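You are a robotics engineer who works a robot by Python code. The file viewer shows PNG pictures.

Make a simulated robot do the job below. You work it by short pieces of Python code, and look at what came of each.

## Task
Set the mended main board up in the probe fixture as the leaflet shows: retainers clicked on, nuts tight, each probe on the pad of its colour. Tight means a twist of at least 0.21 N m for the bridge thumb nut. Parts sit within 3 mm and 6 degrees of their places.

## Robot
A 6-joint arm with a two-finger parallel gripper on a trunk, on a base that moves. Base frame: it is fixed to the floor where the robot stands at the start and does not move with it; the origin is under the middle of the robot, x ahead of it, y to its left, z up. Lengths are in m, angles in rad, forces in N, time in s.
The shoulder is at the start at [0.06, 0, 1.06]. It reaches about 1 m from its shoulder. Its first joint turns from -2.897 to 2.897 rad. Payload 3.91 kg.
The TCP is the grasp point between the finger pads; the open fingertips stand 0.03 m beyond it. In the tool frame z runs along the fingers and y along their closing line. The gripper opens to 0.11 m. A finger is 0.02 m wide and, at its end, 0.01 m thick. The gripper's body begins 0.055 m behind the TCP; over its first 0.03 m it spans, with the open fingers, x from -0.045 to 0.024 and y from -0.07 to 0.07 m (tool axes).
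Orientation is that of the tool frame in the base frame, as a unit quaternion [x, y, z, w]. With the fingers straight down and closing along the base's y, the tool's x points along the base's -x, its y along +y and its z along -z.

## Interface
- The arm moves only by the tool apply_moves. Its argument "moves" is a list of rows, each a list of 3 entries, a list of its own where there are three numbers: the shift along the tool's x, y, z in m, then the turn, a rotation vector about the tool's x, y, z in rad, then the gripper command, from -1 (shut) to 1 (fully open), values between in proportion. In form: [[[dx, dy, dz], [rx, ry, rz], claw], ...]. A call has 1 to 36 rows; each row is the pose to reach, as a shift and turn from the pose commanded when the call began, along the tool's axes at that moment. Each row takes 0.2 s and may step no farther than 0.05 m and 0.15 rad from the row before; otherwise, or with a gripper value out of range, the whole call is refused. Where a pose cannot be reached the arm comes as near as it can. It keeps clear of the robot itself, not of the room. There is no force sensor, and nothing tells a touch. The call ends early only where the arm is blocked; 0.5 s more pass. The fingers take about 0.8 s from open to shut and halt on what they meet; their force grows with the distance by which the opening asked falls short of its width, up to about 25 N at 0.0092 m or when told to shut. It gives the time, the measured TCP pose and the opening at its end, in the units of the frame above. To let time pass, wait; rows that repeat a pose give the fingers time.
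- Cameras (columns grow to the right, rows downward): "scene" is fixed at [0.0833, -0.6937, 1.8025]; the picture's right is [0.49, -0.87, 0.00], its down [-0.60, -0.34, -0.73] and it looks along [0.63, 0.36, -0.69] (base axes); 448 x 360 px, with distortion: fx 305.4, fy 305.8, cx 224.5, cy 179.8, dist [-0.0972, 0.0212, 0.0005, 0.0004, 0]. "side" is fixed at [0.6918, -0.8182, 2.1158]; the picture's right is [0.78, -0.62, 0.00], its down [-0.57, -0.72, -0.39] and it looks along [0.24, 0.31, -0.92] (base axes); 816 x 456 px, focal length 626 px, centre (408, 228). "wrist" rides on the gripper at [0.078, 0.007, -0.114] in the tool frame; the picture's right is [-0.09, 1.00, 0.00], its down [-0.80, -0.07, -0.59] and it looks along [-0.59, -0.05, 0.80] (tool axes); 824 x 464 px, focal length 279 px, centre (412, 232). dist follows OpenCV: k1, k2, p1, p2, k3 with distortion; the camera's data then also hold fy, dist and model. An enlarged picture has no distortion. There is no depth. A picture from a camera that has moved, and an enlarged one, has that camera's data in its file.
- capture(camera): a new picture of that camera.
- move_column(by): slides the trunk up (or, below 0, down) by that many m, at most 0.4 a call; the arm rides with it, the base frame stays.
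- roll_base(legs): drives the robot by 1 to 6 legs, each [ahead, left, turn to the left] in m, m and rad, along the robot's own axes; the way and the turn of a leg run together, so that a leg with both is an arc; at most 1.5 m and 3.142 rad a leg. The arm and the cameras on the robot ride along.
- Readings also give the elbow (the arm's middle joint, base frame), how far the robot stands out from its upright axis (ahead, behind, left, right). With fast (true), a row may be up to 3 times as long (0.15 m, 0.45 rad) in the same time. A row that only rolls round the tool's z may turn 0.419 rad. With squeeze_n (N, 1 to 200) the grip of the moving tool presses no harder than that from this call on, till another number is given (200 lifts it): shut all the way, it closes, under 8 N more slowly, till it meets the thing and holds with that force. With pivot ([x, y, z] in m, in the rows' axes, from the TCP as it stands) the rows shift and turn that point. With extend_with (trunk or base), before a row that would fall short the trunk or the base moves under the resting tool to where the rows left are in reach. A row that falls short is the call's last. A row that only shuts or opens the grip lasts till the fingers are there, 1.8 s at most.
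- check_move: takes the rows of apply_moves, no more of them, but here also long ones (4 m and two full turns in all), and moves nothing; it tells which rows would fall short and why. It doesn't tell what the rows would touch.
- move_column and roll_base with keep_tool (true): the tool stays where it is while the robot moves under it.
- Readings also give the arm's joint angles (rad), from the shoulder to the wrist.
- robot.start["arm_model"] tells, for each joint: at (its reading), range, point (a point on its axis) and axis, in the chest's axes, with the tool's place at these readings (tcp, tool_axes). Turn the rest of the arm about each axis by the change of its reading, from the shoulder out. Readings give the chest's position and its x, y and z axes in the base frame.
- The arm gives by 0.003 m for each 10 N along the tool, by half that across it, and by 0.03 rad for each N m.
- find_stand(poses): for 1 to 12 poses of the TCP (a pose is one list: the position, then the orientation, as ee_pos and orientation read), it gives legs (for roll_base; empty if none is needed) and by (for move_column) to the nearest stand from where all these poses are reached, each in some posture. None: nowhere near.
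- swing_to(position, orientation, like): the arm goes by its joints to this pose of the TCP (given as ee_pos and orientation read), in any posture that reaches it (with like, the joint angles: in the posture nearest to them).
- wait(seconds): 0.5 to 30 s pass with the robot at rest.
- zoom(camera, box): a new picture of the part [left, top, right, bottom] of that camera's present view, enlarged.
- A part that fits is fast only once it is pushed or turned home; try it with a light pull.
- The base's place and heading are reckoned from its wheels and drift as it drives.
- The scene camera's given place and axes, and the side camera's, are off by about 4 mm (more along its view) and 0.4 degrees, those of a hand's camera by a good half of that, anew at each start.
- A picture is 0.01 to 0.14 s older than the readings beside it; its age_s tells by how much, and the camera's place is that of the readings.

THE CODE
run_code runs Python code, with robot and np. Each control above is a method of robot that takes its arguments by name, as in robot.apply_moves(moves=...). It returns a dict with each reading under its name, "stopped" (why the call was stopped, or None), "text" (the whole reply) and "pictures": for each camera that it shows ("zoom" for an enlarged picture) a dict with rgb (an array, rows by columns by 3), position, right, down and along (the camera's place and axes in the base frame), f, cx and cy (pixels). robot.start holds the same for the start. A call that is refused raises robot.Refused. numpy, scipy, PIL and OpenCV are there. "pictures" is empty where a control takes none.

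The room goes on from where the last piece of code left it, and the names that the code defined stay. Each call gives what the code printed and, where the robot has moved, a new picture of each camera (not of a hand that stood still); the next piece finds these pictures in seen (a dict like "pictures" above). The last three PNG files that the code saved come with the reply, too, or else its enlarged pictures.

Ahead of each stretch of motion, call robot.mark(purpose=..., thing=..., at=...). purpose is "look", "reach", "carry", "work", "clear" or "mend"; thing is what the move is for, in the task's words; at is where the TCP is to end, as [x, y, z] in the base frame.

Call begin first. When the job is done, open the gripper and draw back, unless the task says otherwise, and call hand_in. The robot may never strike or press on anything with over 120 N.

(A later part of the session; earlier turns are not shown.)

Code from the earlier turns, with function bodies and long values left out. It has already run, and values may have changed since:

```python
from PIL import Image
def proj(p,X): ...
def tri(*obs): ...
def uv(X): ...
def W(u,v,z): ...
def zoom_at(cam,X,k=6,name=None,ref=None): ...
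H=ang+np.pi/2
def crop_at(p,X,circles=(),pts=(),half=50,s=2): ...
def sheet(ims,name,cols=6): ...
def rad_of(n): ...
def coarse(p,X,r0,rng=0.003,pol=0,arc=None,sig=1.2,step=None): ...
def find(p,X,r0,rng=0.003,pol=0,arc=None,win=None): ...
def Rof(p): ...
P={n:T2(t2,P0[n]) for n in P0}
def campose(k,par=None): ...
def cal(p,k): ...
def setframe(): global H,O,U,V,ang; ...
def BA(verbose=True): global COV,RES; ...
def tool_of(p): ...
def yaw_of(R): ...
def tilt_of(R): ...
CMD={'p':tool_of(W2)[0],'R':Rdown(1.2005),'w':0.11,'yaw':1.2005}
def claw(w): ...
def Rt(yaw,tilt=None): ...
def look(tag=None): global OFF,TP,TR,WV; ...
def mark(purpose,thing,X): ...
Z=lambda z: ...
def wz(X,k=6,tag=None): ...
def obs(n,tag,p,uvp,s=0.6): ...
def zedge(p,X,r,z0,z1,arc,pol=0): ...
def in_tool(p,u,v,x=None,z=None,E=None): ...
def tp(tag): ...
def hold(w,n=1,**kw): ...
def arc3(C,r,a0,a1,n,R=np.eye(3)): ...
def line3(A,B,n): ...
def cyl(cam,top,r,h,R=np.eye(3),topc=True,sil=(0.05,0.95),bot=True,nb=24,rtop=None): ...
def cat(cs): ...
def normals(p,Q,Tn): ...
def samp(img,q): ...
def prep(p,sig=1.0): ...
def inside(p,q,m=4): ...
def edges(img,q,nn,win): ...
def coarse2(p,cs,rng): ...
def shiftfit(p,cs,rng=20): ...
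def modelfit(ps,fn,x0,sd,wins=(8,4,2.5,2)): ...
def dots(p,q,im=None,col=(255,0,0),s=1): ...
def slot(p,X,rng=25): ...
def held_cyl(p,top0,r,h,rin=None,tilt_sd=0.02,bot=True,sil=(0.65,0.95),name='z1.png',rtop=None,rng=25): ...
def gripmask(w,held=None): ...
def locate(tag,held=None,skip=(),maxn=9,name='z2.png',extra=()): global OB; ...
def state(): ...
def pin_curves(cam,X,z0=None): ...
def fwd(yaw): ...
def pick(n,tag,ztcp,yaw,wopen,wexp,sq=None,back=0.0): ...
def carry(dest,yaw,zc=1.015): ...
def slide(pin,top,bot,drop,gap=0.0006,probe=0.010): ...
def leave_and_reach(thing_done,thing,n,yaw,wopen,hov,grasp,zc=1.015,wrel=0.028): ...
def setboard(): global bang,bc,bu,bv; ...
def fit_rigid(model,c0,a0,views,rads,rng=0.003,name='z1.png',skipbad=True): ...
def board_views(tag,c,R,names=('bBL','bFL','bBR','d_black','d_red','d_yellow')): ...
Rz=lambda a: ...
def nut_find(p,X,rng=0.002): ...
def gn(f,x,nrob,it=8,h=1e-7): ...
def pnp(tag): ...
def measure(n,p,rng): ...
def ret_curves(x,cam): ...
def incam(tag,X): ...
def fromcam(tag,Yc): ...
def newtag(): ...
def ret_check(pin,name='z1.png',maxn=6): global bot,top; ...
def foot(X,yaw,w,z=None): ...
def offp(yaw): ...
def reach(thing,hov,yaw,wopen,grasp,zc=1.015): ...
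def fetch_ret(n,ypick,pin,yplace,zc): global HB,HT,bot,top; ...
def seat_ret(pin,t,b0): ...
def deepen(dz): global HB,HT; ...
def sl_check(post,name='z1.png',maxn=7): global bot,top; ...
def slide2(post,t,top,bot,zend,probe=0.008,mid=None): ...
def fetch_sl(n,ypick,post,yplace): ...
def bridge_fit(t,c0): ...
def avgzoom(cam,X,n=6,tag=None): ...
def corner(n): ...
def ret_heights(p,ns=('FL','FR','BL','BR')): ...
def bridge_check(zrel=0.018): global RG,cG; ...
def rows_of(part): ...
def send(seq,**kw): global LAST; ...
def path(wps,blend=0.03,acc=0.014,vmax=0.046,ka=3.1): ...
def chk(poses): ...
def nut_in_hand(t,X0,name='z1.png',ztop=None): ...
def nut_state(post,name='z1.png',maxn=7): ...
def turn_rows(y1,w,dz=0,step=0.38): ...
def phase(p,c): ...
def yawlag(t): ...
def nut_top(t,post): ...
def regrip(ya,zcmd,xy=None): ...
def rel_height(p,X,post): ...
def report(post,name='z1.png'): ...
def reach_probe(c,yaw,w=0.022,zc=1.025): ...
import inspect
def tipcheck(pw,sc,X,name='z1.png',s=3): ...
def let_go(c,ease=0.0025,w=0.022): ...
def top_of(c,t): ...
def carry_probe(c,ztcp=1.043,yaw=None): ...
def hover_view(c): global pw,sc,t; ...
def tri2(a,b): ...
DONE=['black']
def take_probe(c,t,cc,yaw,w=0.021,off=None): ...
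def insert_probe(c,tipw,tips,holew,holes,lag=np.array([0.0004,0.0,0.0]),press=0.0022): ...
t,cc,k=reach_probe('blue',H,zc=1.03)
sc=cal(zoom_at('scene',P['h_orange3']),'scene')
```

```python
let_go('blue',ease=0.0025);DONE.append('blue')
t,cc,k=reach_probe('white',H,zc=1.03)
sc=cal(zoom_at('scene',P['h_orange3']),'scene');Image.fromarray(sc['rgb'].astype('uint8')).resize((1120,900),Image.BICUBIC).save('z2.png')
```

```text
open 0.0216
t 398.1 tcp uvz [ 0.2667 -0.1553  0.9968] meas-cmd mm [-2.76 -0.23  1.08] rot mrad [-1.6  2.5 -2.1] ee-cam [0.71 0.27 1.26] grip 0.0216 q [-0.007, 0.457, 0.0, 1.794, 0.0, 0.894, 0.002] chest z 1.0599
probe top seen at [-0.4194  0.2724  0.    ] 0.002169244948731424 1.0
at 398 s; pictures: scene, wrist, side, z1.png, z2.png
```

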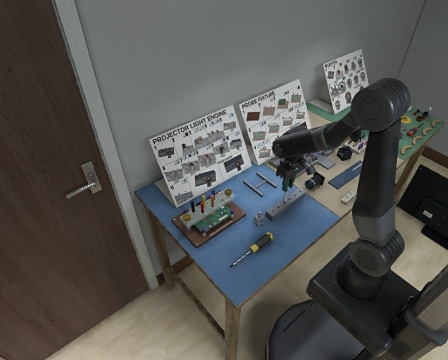

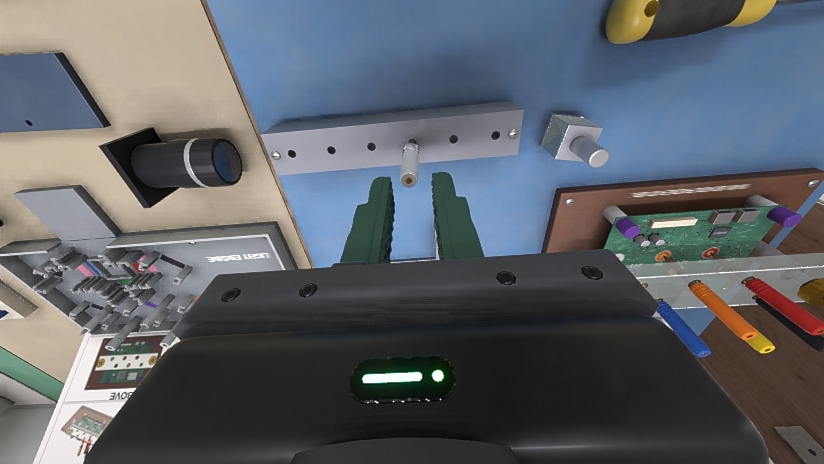

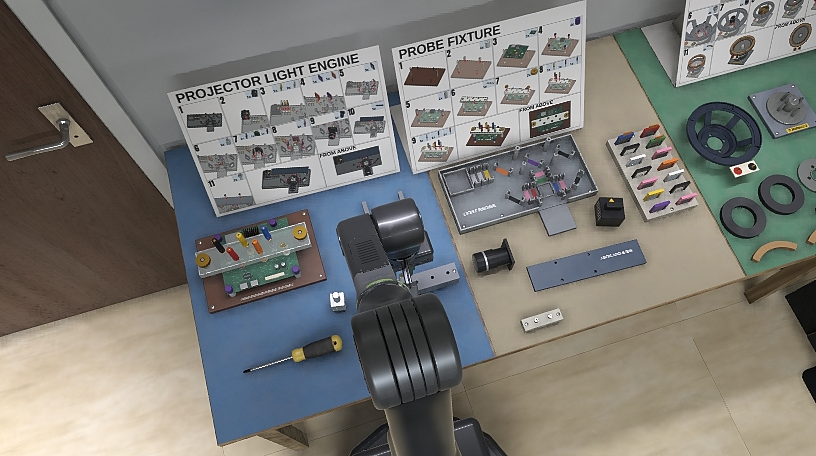

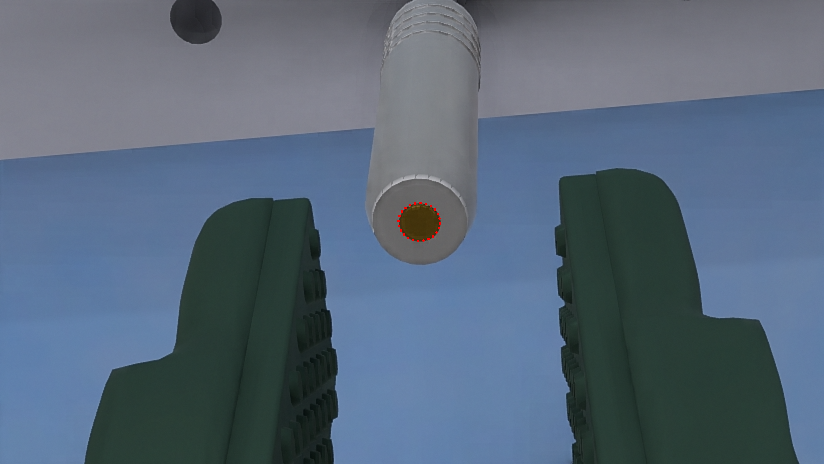

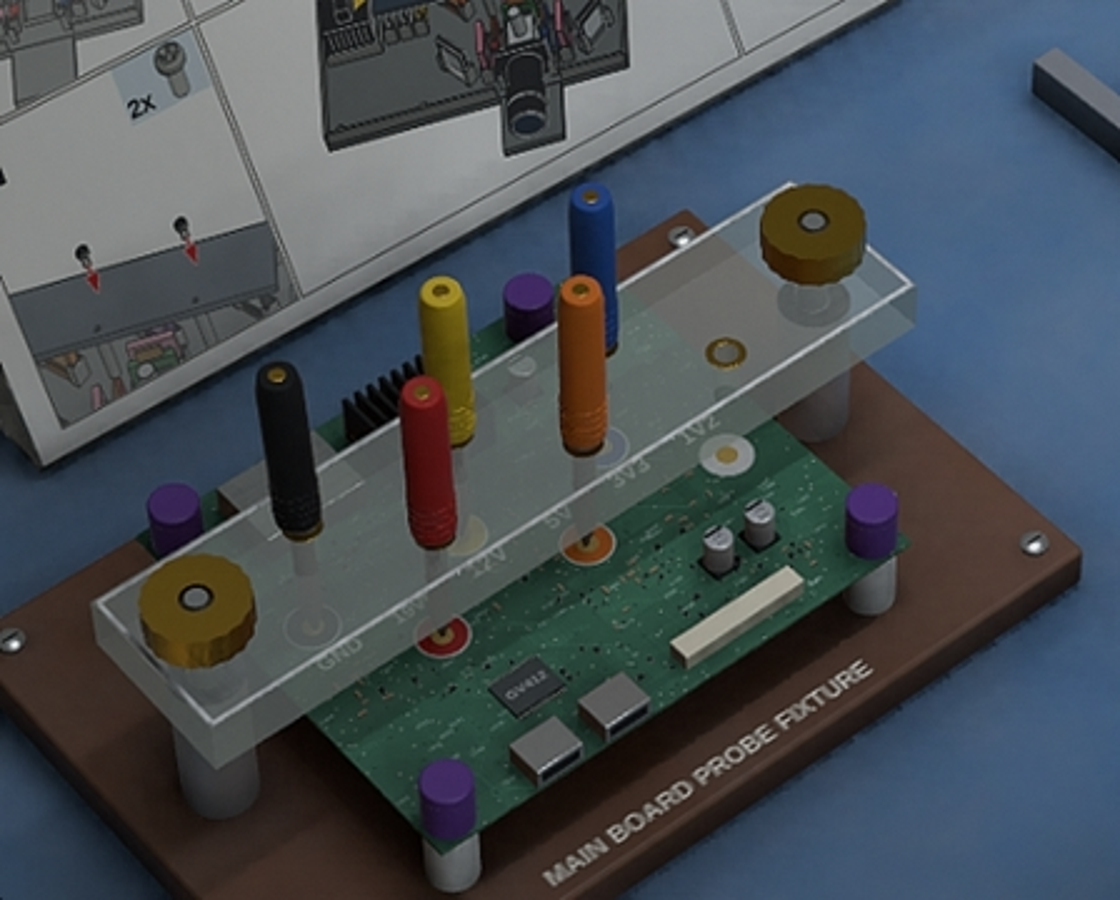

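```python
take_probe('white',t,cc,H,off=(tp(t)-CMD['p'])*0.7)
carry_probe('white',ztcp=1.044)
hover_view('white')
```

```text
lean along fwd mm 0.9808245400737803 along closing 2.2837886466088366
grip 0.0107
tip below tcp (raw) 0.10575507438799003
t 403.3 tcp uvz [ 0.0592 -0.0107  1.043 ] meas-cmd mm [-0.23  1.   -0.83] rot mrad [-3.4 -2.  -3.5] ee-cam [ 2.   -1.28  1.23] grip 0.0104 q [-0.382, 0.684, 0.0, 1.253, -0.002, 1.208, 0.379] chest z 1.0597
located w131 {'postR': 0.5, 'd_blue2': 0.4, 'd_orange2': 0.1, 'd_yellow2': 1.5, 'd_red2': 0.3, 'postL': 0.2, 'd_black2': 0.7} dropped [] tcp [ 0.06   -0.0114  1.0436] +- [0.15 0.14 0.19] cal-cmd [ 0.28  0.04 -0.23]
nominal tip [ 0.0603 -0.0116  0.9374] hole [ 0.0597 -0.0115  0.9259]
  hole px [241.9 283.5] tip px [230.4 357.7]
  hole px [722.2 283.6] tip px [725.1 234.5]
at 403 s; pictures: scene, wrist, side, z1.png, z2.png
```

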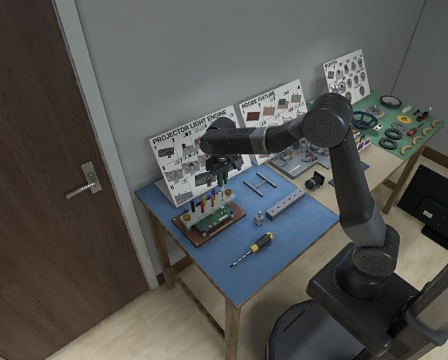

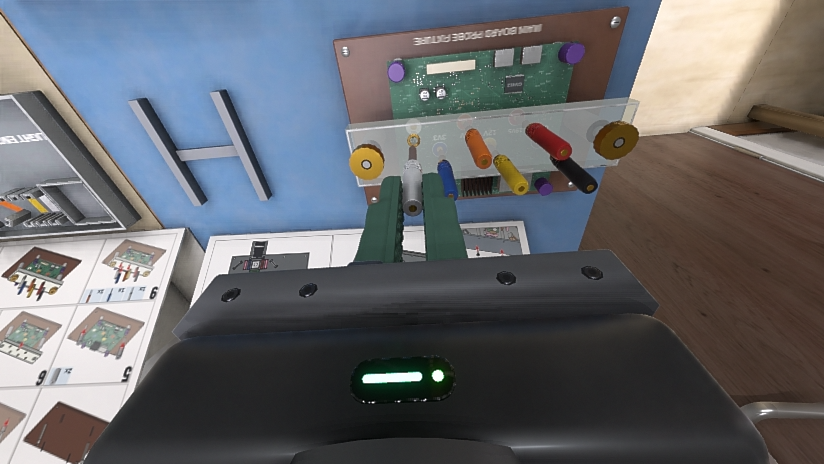

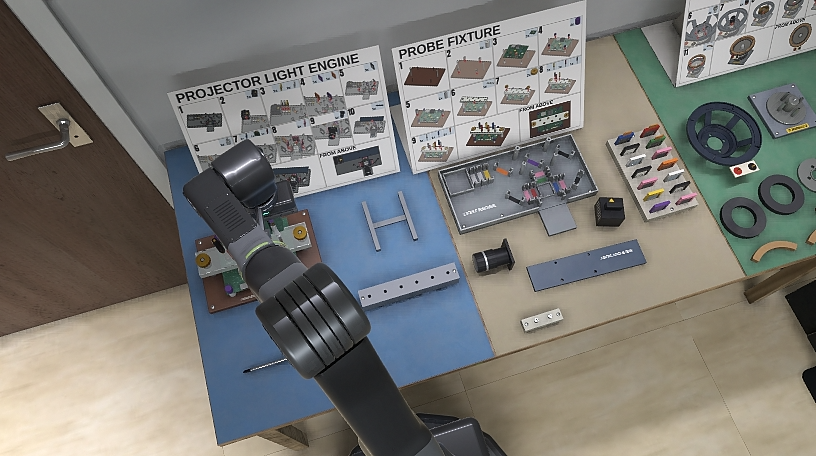

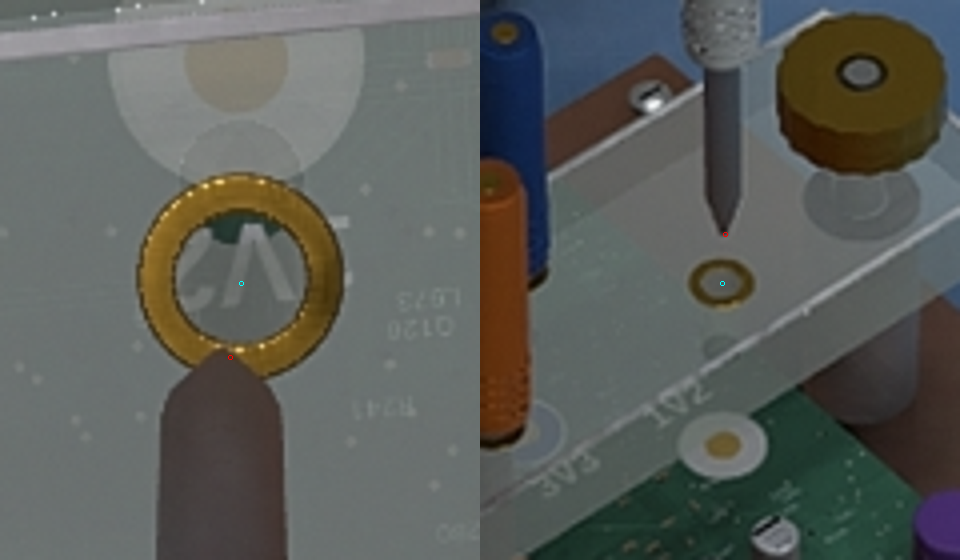

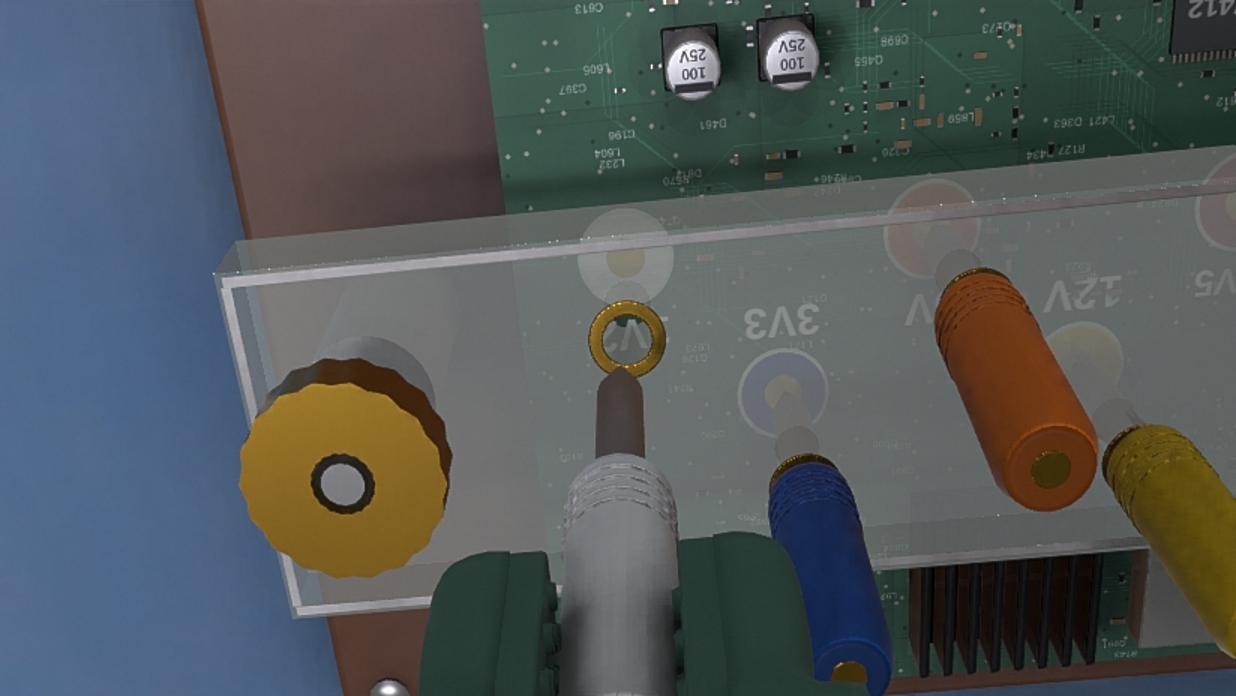

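```python
lagz=insert_probe('white',(222,347),(723,236),(240.5,278),(721.5,283),press=0.003)
```

```text
tip [ 0.0605 -0.0116  0.9366] [0.0004 0.0004] hole [ 0.0597 -0.0117  0.9262] [0.0002 0.0002] tip-tcp uvz mm [   0.49   -0.17 -106.97]
t 405.1 tcp uvz [ 0.0584 -0.0128  0.991 ] meas-cmd mm [-0.82 -0.97  1.73] rot mrad [-2.2 -3.4 -2. ] ee-cam [1.25 0.83 0.7 ] grip 0.0104 q [-0.386, 0.747, 0.0, 1.309, -0.005, 1.087, 0.384] chest z 1.0598
located w132 {'postL': 0.6, 'retFR': 0.3, 'scrFR': 0.2, 'retFL': 0.9, 'retBL': 1.2, 'scrFL': 0.3} dropped [] tcp [ 0.0591 -0.012   0.9915] +- [0.12 0.12 0.14] cal-cmd [ 0.1  -0.43  2.26]
seat expected at tcp z 0.9923 is 0.9915
at 405 s; pictures: scene, wrist, side, z1.png, z2.png
```

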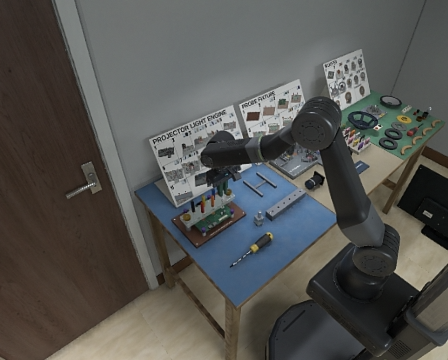

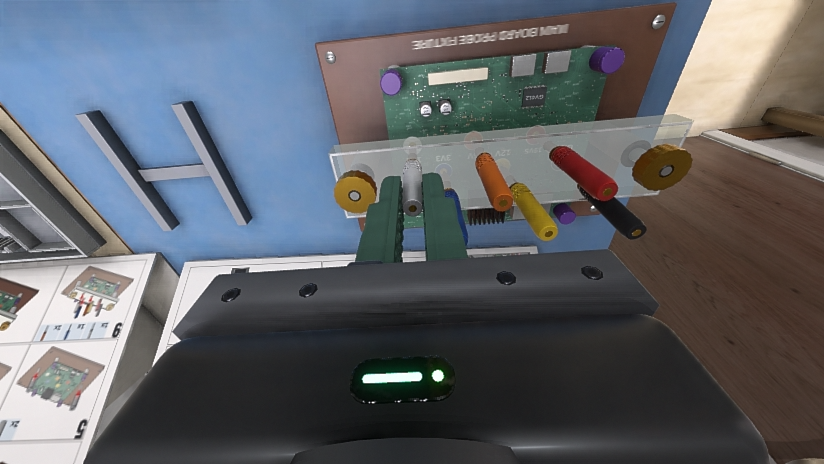

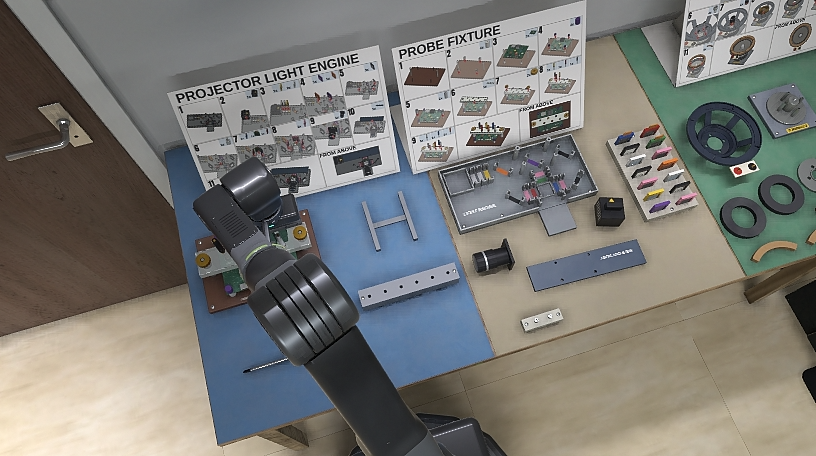

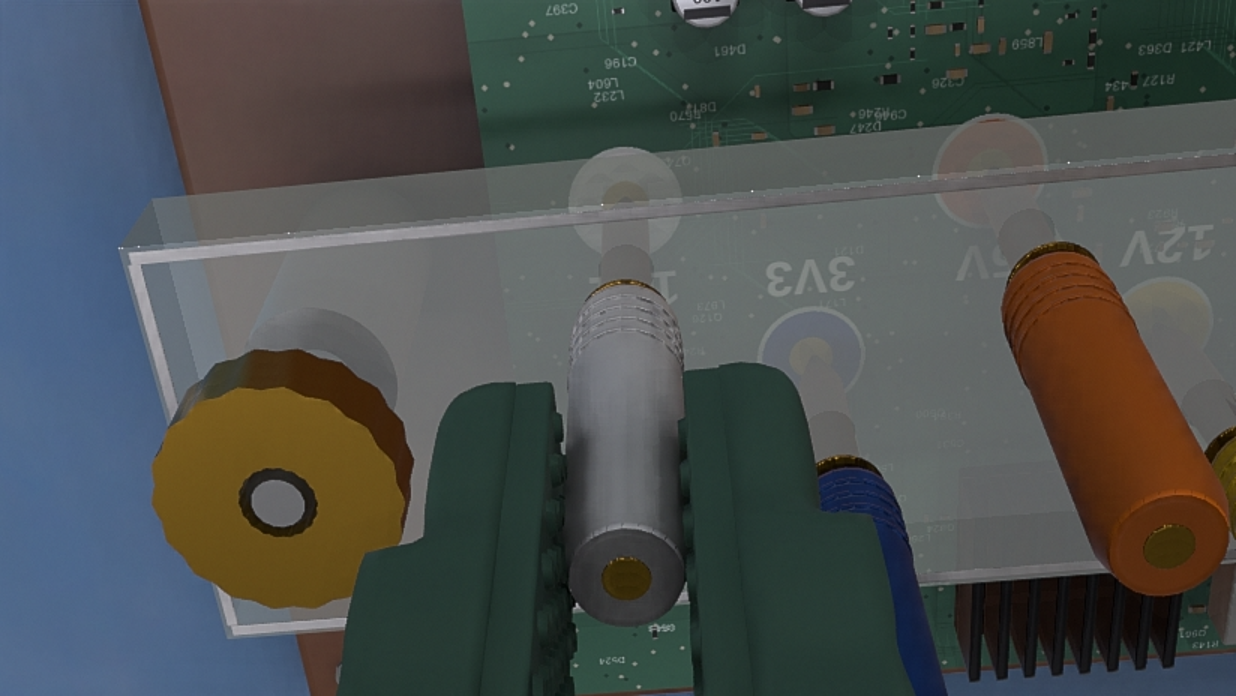

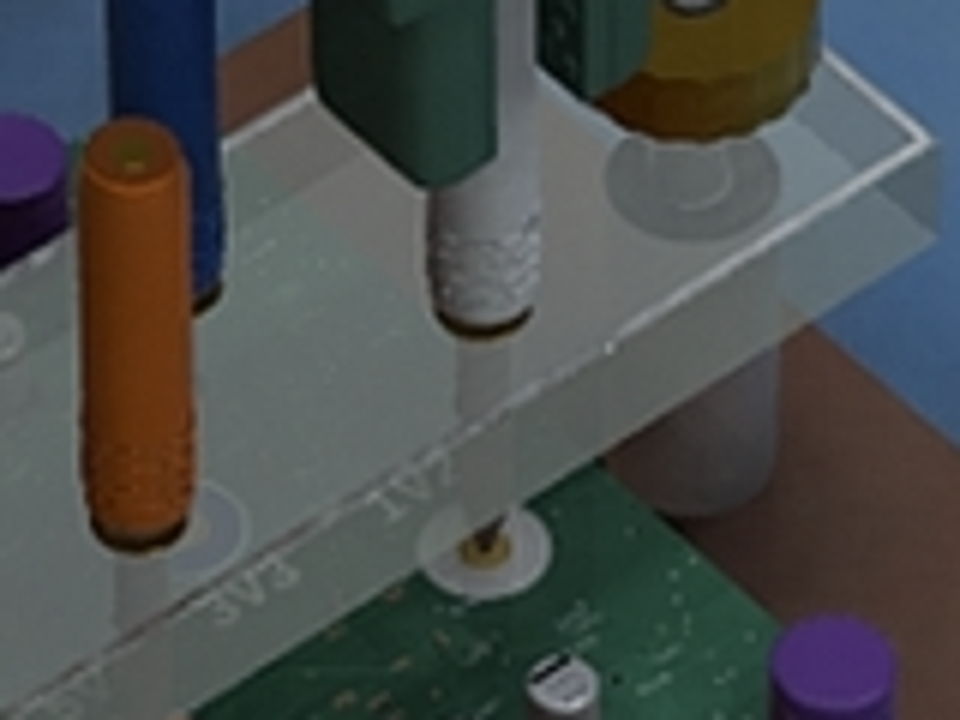

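```python
END=W(0.19,-0.08,1.11)
mark('clear','white probe',END)
send([(CMD['p']+Z(0.0016),CMD['R'],0.022,CMD['yaw'])]);hold(0.022);print('open',LAST['gripper_width']);assert LAST['gripper_width']>0.017
DONE.append('white')
p0=CMD['p'].copy()
send(path([(np.r_[p0[:2],1.035],H,0.022),(np.r_[p0[:2],1.06],H,0.03),(END,H,0.11)],blend=0.02))
t=newtag();look(t);locate(t,name=None,skip=['d_'+k+'2' for k in DONE])
C0=W(0,0,0.92)
pw=wz(C0,3,tag=t);Image.fromarray(pw['rgb'].astype('uint8')).resize((1648,928),Image.BICUBIC).save('z1.png')
sc=cal(zoom_at('scene',C0),'scene');Image.fromarray(sc['rgb'].astype('uint8')).resize((1120,900),Image.BICUBIC).save('z2.png')
sd=cal(zoom_at('side',C0),'side');Image.fromarray(sd['rgb'].astype('uint8')).resize((1632,912),Image.BICUBIC).save('z3.png')
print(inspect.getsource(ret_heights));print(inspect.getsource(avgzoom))
```

```text
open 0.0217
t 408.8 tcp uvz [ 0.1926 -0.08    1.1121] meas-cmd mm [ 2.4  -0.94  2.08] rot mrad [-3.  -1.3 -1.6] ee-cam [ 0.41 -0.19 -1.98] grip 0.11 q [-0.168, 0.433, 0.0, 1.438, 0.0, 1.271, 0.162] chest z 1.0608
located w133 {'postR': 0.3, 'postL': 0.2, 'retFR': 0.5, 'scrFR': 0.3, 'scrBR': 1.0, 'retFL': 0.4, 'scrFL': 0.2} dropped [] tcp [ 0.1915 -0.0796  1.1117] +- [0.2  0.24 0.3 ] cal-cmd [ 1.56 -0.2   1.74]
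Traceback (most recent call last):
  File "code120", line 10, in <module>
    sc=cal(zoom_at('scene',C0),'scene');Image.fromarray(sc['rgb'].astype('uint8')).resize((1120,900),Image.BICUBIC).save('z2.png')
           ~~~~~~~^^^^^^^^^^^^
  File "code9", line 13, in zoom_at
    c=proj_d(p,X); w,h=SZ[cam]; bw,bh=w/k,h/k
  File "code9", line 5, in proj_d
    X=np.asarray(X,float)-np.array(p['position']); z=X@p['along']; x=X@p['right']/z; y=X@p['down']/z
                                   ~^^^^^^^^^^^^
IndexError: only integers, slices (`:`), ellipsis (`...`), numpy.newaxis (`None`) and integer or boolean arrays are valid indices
at 409 s; pictures: scene, wrist, side, z1.png
```

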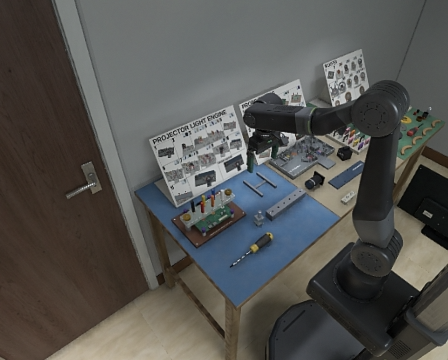

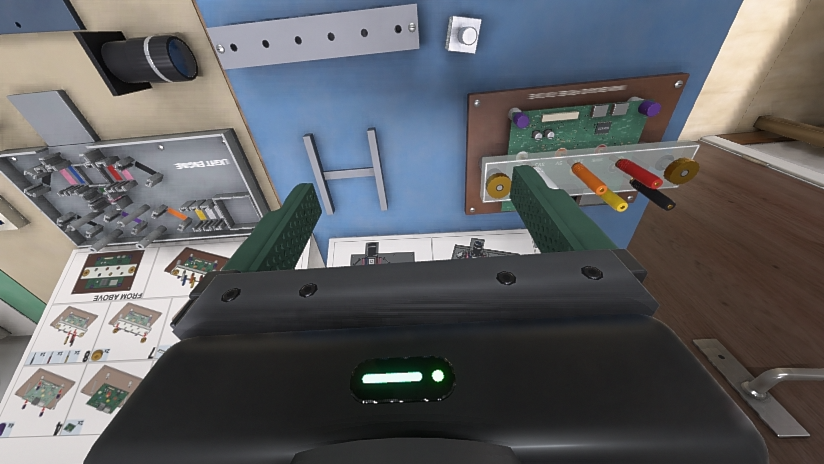

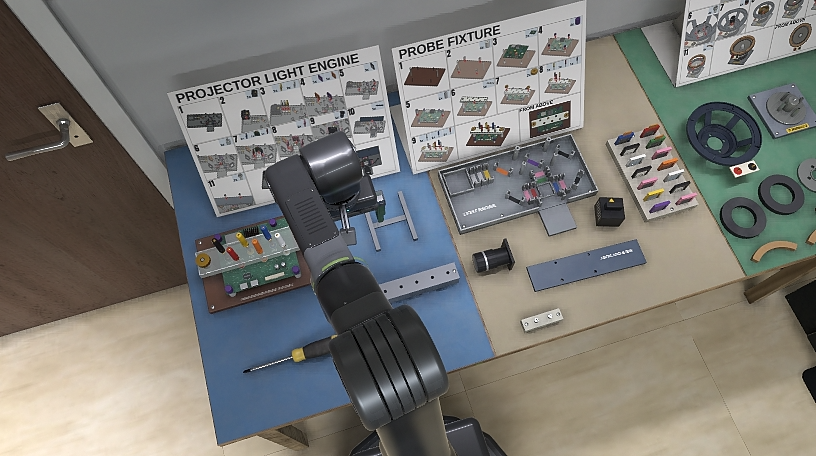

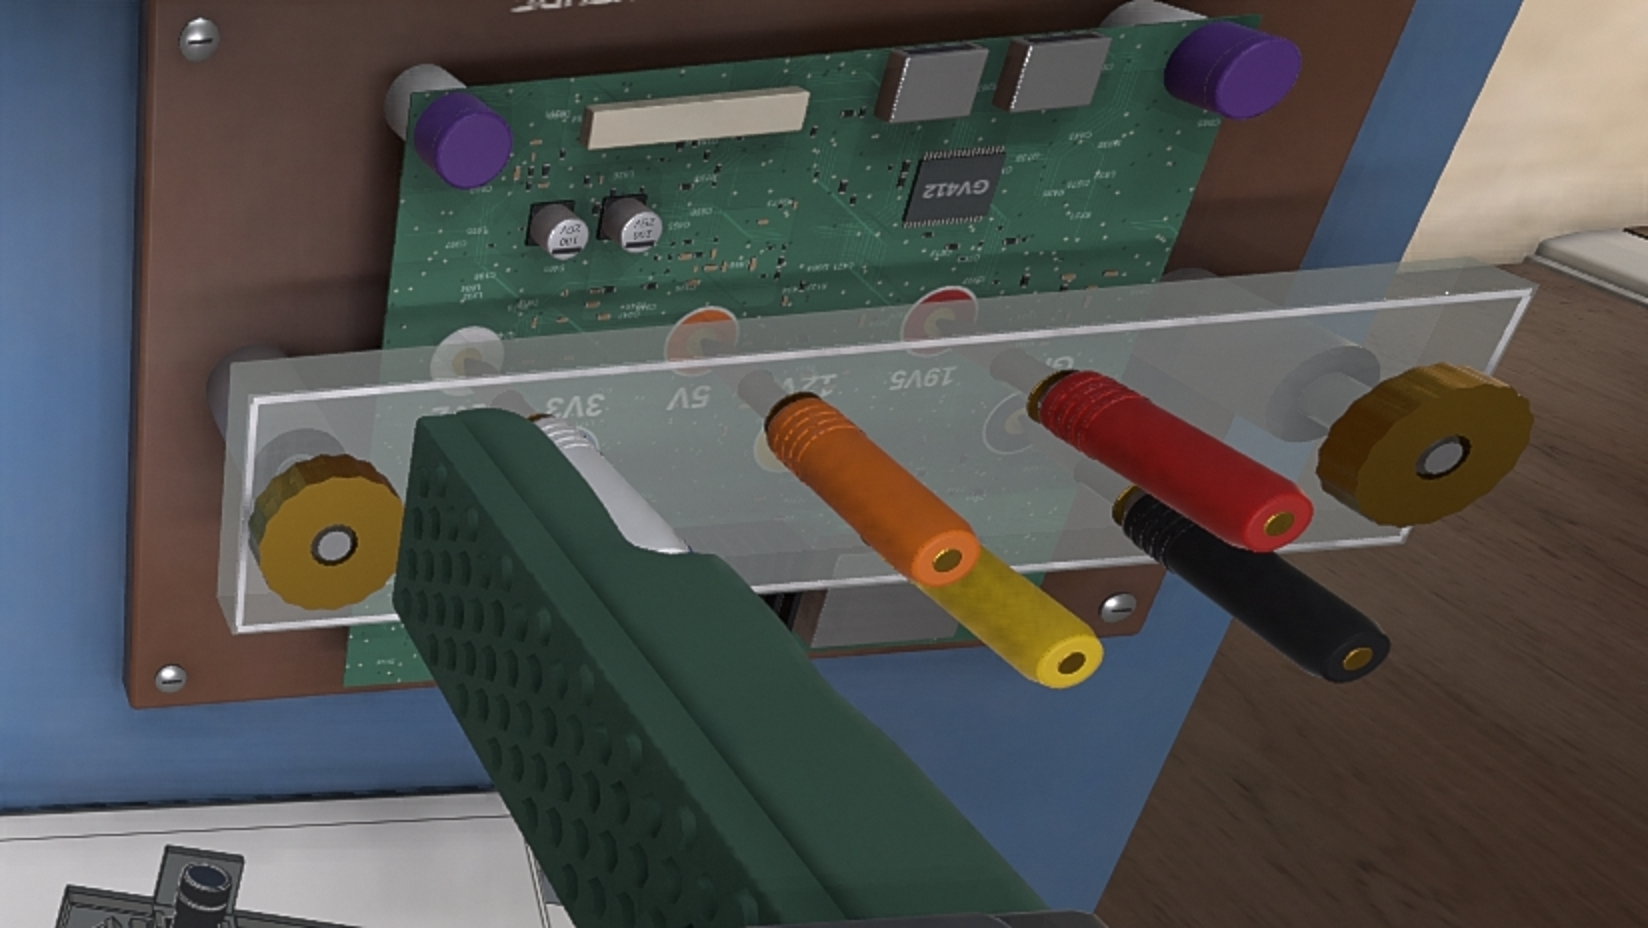

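```python
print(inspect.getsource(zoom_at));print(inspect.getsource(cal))
CEN=C0;C0=robot.start['pictures']
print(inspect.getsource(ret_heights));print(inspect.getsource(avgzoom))
sc=cal(zoom_at('scene',CEN),'scene');Image.fromarray(sc['rgb'].astype('uint8')).resize((1120,900),Image.BICUBIC).save('z2.png')
sd=cal(zoom_at('side',CEN),'side');Image.fromarray(sd['rgb'].astype('uint8')).resize((1632,912),Image.BICUBIC).save('z3.png')
```

```text
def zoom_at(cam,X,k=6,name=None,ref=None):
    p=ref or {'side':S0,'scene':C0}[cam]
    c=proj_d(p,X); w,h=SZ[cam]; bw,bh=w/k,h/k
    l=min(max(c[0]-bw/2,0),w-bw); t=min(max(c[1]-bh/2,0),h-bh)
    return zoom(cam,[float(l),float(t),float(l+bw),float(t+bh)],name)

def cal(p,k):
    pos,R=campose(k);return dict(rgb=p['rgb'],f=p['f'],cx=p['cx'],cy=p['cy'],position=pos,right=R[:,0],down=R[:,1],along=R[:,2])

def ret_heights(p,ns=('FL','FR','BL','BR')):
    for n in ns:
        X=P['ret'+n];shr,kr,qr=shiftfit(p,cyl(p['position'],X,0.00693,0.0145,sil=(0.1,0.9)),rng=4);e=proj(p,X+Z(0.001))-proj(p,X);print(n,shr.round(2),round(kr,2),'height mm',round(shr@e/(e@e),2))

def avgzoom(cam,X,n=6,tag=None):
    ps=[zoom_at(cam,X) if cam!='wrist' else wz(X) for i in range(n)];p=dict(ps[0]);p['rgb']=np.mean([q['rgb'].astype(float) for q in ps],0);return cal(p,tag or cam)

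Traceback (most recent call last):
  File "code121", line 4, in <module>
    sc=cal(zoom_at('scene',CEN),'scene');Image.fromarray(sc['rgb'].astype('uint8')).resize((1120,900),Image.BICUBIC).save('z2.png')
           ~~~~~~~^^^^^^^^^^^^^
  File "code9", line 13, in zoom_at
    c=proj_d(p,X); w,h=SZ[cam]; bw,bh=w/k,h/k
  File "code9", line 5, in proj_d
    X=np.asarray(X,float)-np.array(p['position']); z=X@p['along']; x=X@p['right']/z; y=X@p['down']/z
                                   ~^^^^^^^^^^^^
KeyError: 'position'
at 409 s; pictures: none, as the robot has not moved
```

```python
C0=robot.start['pictures']['scene']
sc=avgzoom('scene',CEN);Image.fromarray(sc['rgb'].astype('uint8')).resize((1344,1080),Image.BICUBIC).save('z2.png')
sd=avgzoom('side',CEN);Image.fromarray(sd['rgb'].astype('uint8')).resize((1632,912),Image.BICUBIC).save('z3.png')
print('scene');ret_heights(sc);print('side');ret_heights(sd)
ims=[]
for c in DONE:
    X=np.r_[P['h_'+c+'3'][:2],0.9804]
    for p in (sc,sd):
        q=proj(p,X);im=Image.fromarray(p['rgb'].astype('uint8')).crop([int(q[0])-20,int(q[1])-20,int(q[0])+20,int(q[1])+20]).resize((200,200),Image.BICUBIC);ims.append(im)
o=Image.new('RGB',(1200,400))
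for i,im in enumerate(ims): o.paste(im,(200*(i//2),200*(i%2)))
o.save('z1.png')
```

```text
scene
FL [-0.22 -0.58] 0.83 height mm 0.6
FR [-0.01 -0.14] 0.86 height mm 0.14
BL [-0.58 -0.23] 0.78 height mm 0.3
BR [ 0.18 -0.04] 0.7 height mm 0.03
side
code28:29: RuntimeWarning: Mean of empty slice.
  A=q[None]+Sh[:,None];sc=np.sqrt(np.linalg.norm(samp(img,A+1.5*nn)-samp(img,A-1.5*nn),axis=2)).mean(1);return Sh[sc.argmax()]
numpy/_core/_methods.py:136: RuntimeWarning: invalid value encountered in divide
  ret = um.true_divide(
numpy/_core/fromnumeric.py:3860: RuntimeWarning: Mean of empty slice.
  return _methods._mean(a, axis=axis, dtype=dtype,
numpy/_core/_methods.py:144: RuntimeWarning: invalid value encountered in scalar divide
  ret = ret.dtype.type(ret / rcount)
code28:35: RuntimeWarning: Mean of empty slice.
  return sh,float((np.abs(so.fun)<1).mean()),q+sh
FL [-4. -4.] nan height mm 4.74
FR [-0.14 -0.03] 0.6 height mm 0.08
BL [-0.58 -0.2 ] 0.76 height mm 0.37
BR [-0.02 -0.18] 0.85 height mm 0.13
at 409 s; pictures: z2.png, z3.png, z1.png
```

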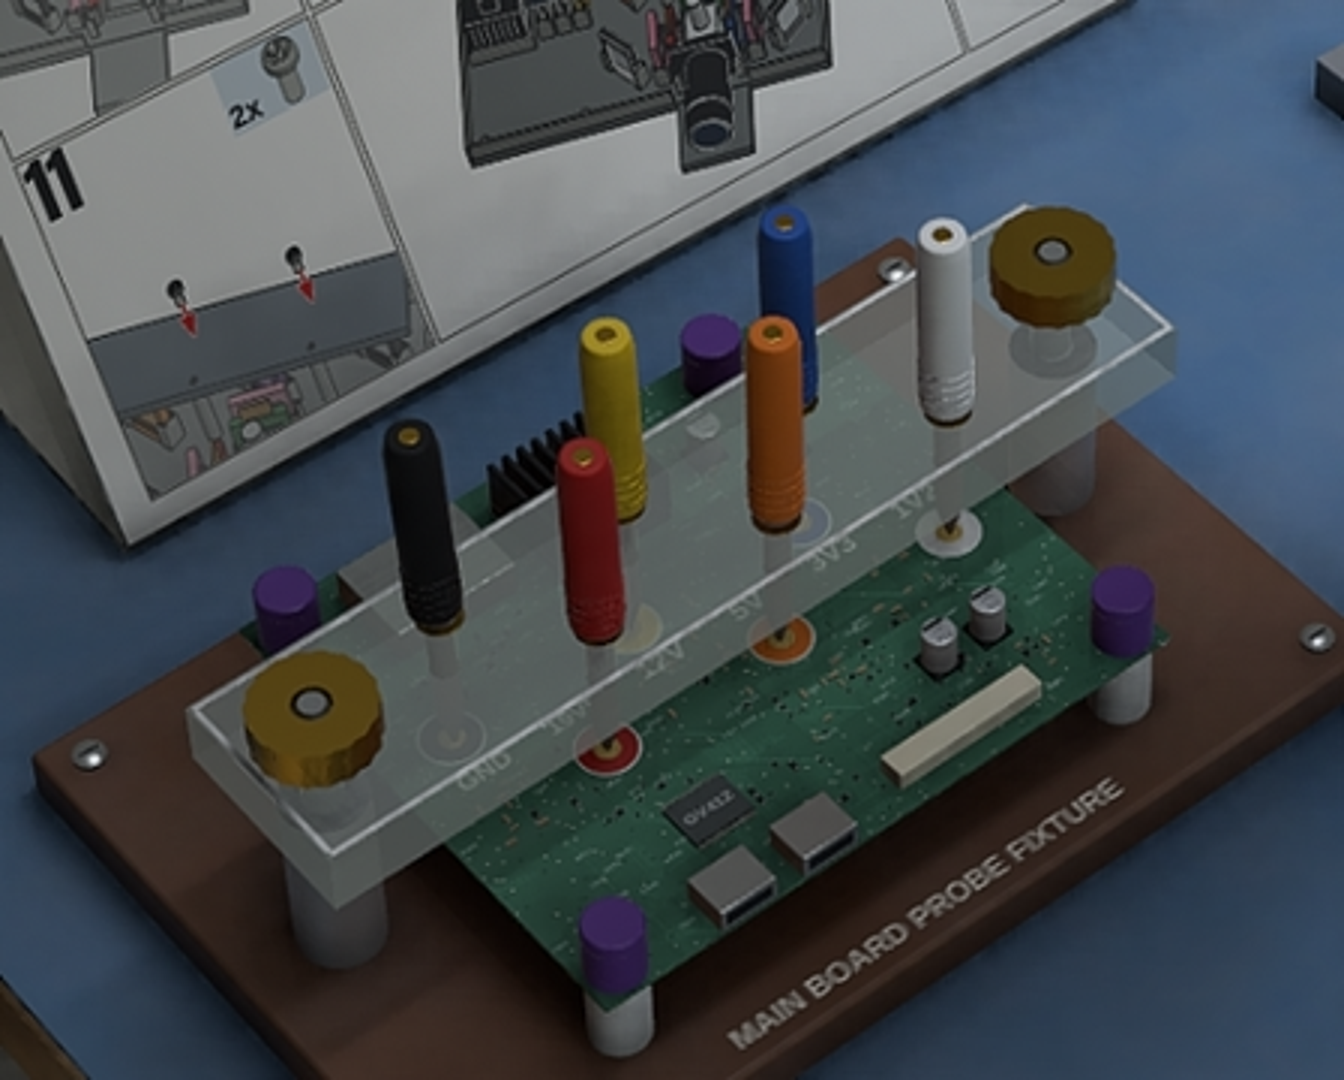

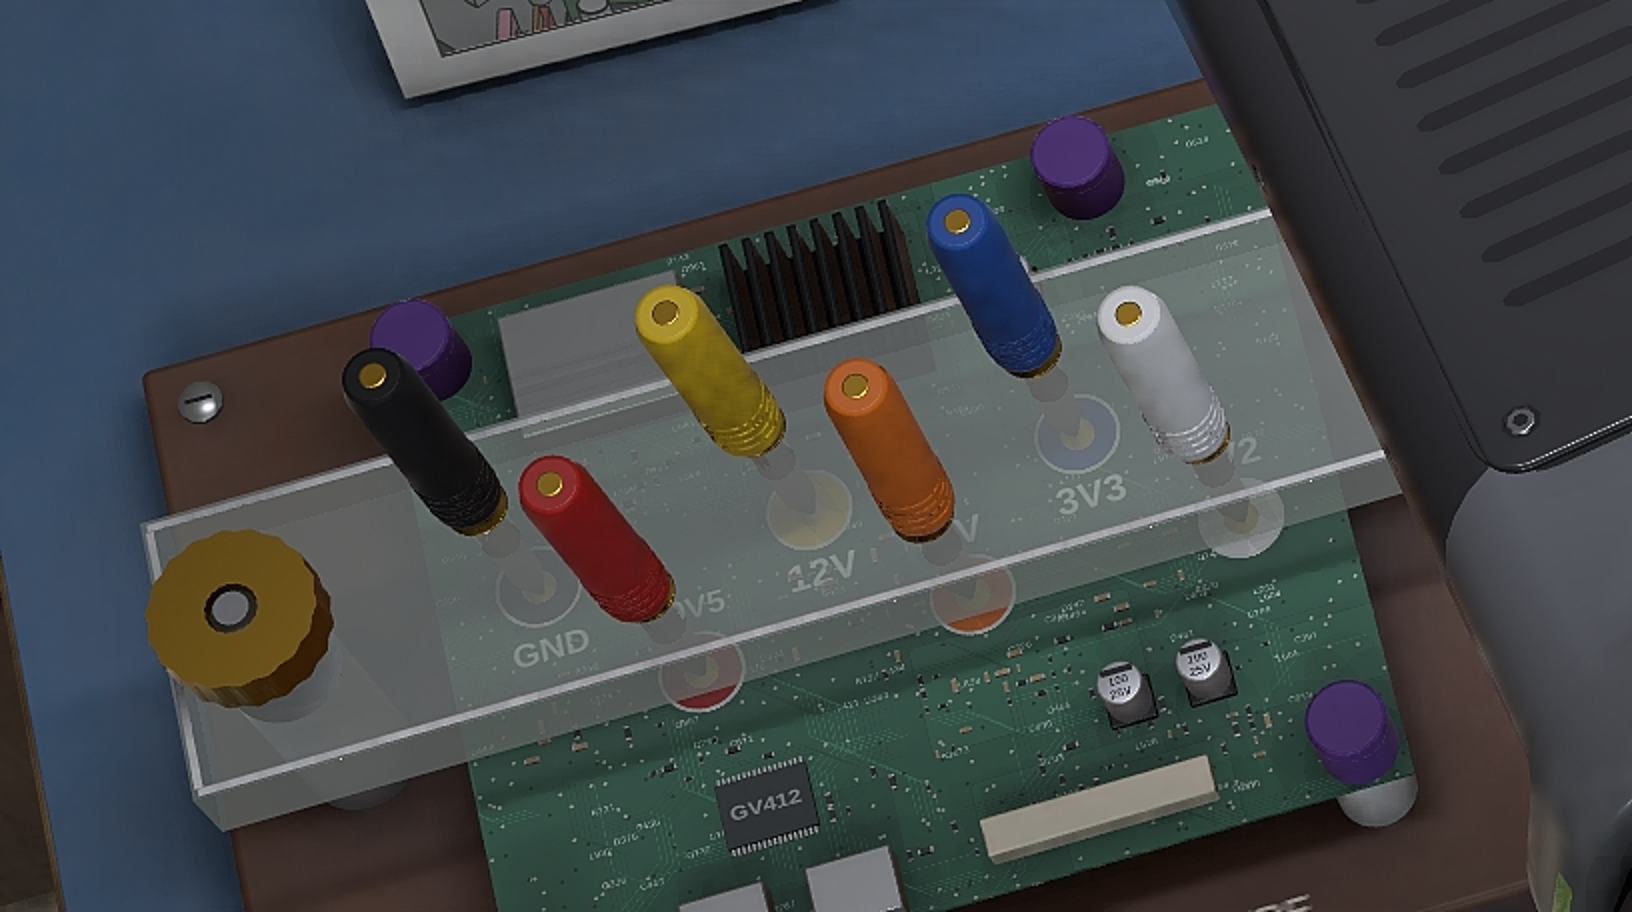

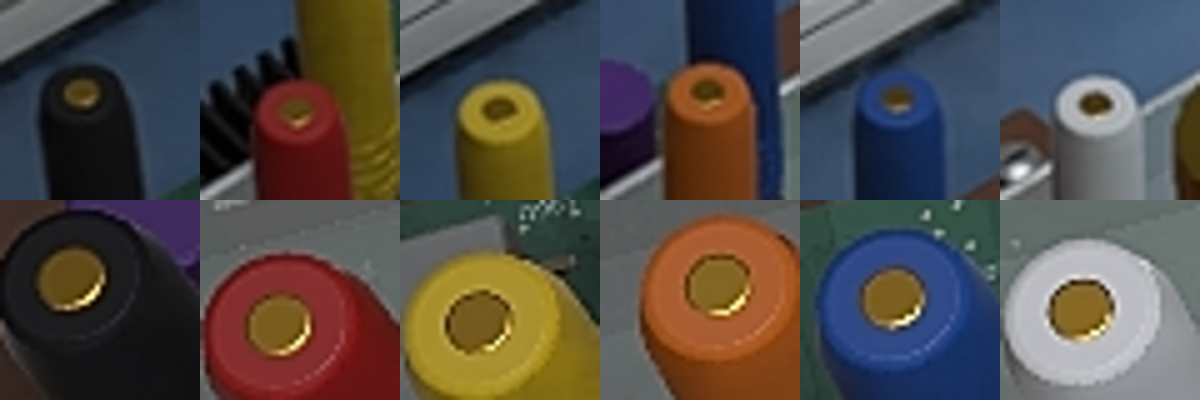

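```python
sd2=avgzoom('side',W(0,-0.03,0.89));Image.fromarray(sd2['rgb'].astype('uint8')).resize((1632,912),Image.BICUBIC).save('z1.png')
print('side');ret_heights(sd2,ns=('FL','FR'))
sc2=avgzoom('scene',P['retFL']);print('scene');ret_heights(sc2,ns=('FL','FR','BL'))
pwz=avgzoom('wrist',P['retFL'],tag=t);print('wrist');ret_heights(pwz,ns=('FL',))
pwz2=avgzoom('wrist',P['retFR'],tag=t);ret_heights(pwz2,ns=('FR',))
px={'black':((81,93),(72,279)),'red':((297,114),(280,325)),'yellow':((500,109),(479,321)),'orange':((708,92),(718,285)),'blue':((897,99),(894,298)),'white':((1096,104),(1081,310))}
for i,c in enumerate(DONE):
    X=np.r_[P['h_'+c+'3'][:2],0.9804];ob=[]
    for j,p in enumerate((sc,sd)):
        q=proj(p,X);a=px[c][j];ob.append((p,int(q[0])-20+(a[0]-200*i)/5,int(q[1])-20+(a[1]-200*j)/5))
    Y,e=tri(*ob);d=(uv(Y)-uv(X))*1000;print(c,'top offset mm',d.round(1),'lean deg',round(np.degrees(np.hypot(d[0],d[1])/62),1),np.round(e,4))
a=Image.fromarray(pwz['rgb'].astype('uint8'));b=Image.fromarray(pwz2['rgb'].astype('uint8'));o=Image.new('RGB',(1648,464));o.paste(a,(0,0));o.paste(b,(824,0));o.save('z2.png')
q=proj(sc2,P['retFL']);q2=proj(sc2,P['retFR']);im=Image.fromarray(sc2['rgb'].astype('uint8'));o=Image.new('RGB',(1200,700))
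for k_,qq in enumerate((q,q2)): o.paste(im.crop([int(qq[0])-30,int(qq[1])-20,int(qq[0])+30,int(qq[1])+50]).resize((600,700),Image.BICUBIC),(600*k_,0))
o.save('z3.png')
```

```text
side
FL [-0.62 -0.43] 0.61 height mm 0.62
FR [-0.4  -0.26] 0.63 height mm 0.38
scene
FL [-0.43 -0.35] 0.79 height mm 0.38
FR [-0.15  0.13] 0.83 height mm -0.13
BL [-0.62  0.1 ] 0.78 height mm -0.01
wrist
FL [0.24 0.49] 0.96 height mm 0.1
FR [ 0.33 -0.62] 0.9 height mm -0.07
black top offset mm [-1.5  2.1  0.6] lean deg 2.4 [0.0001 0.0001]
red top offset mm [-1.5 -1.2  0.2] lean deg 1.8 [0. 0.]
yellow top offset mm [-1.5 -1.5  1.1] lean deg 2.0 [0.0001 0.0001]
orange top offset mm [1.3 0.6 0.9] lean deg 1.3 [0.0001 0.0001]
blue top offset mm [-0.5  0.4  0.5] lean deg 0.6 [0.0001 0.0001]
white top offset mm [-1.3 -0.4  0.9] lean deg 1.3 [0.0001 0.0001]
at 409 s; pictures: z1.png, z2.png, z3.png
```

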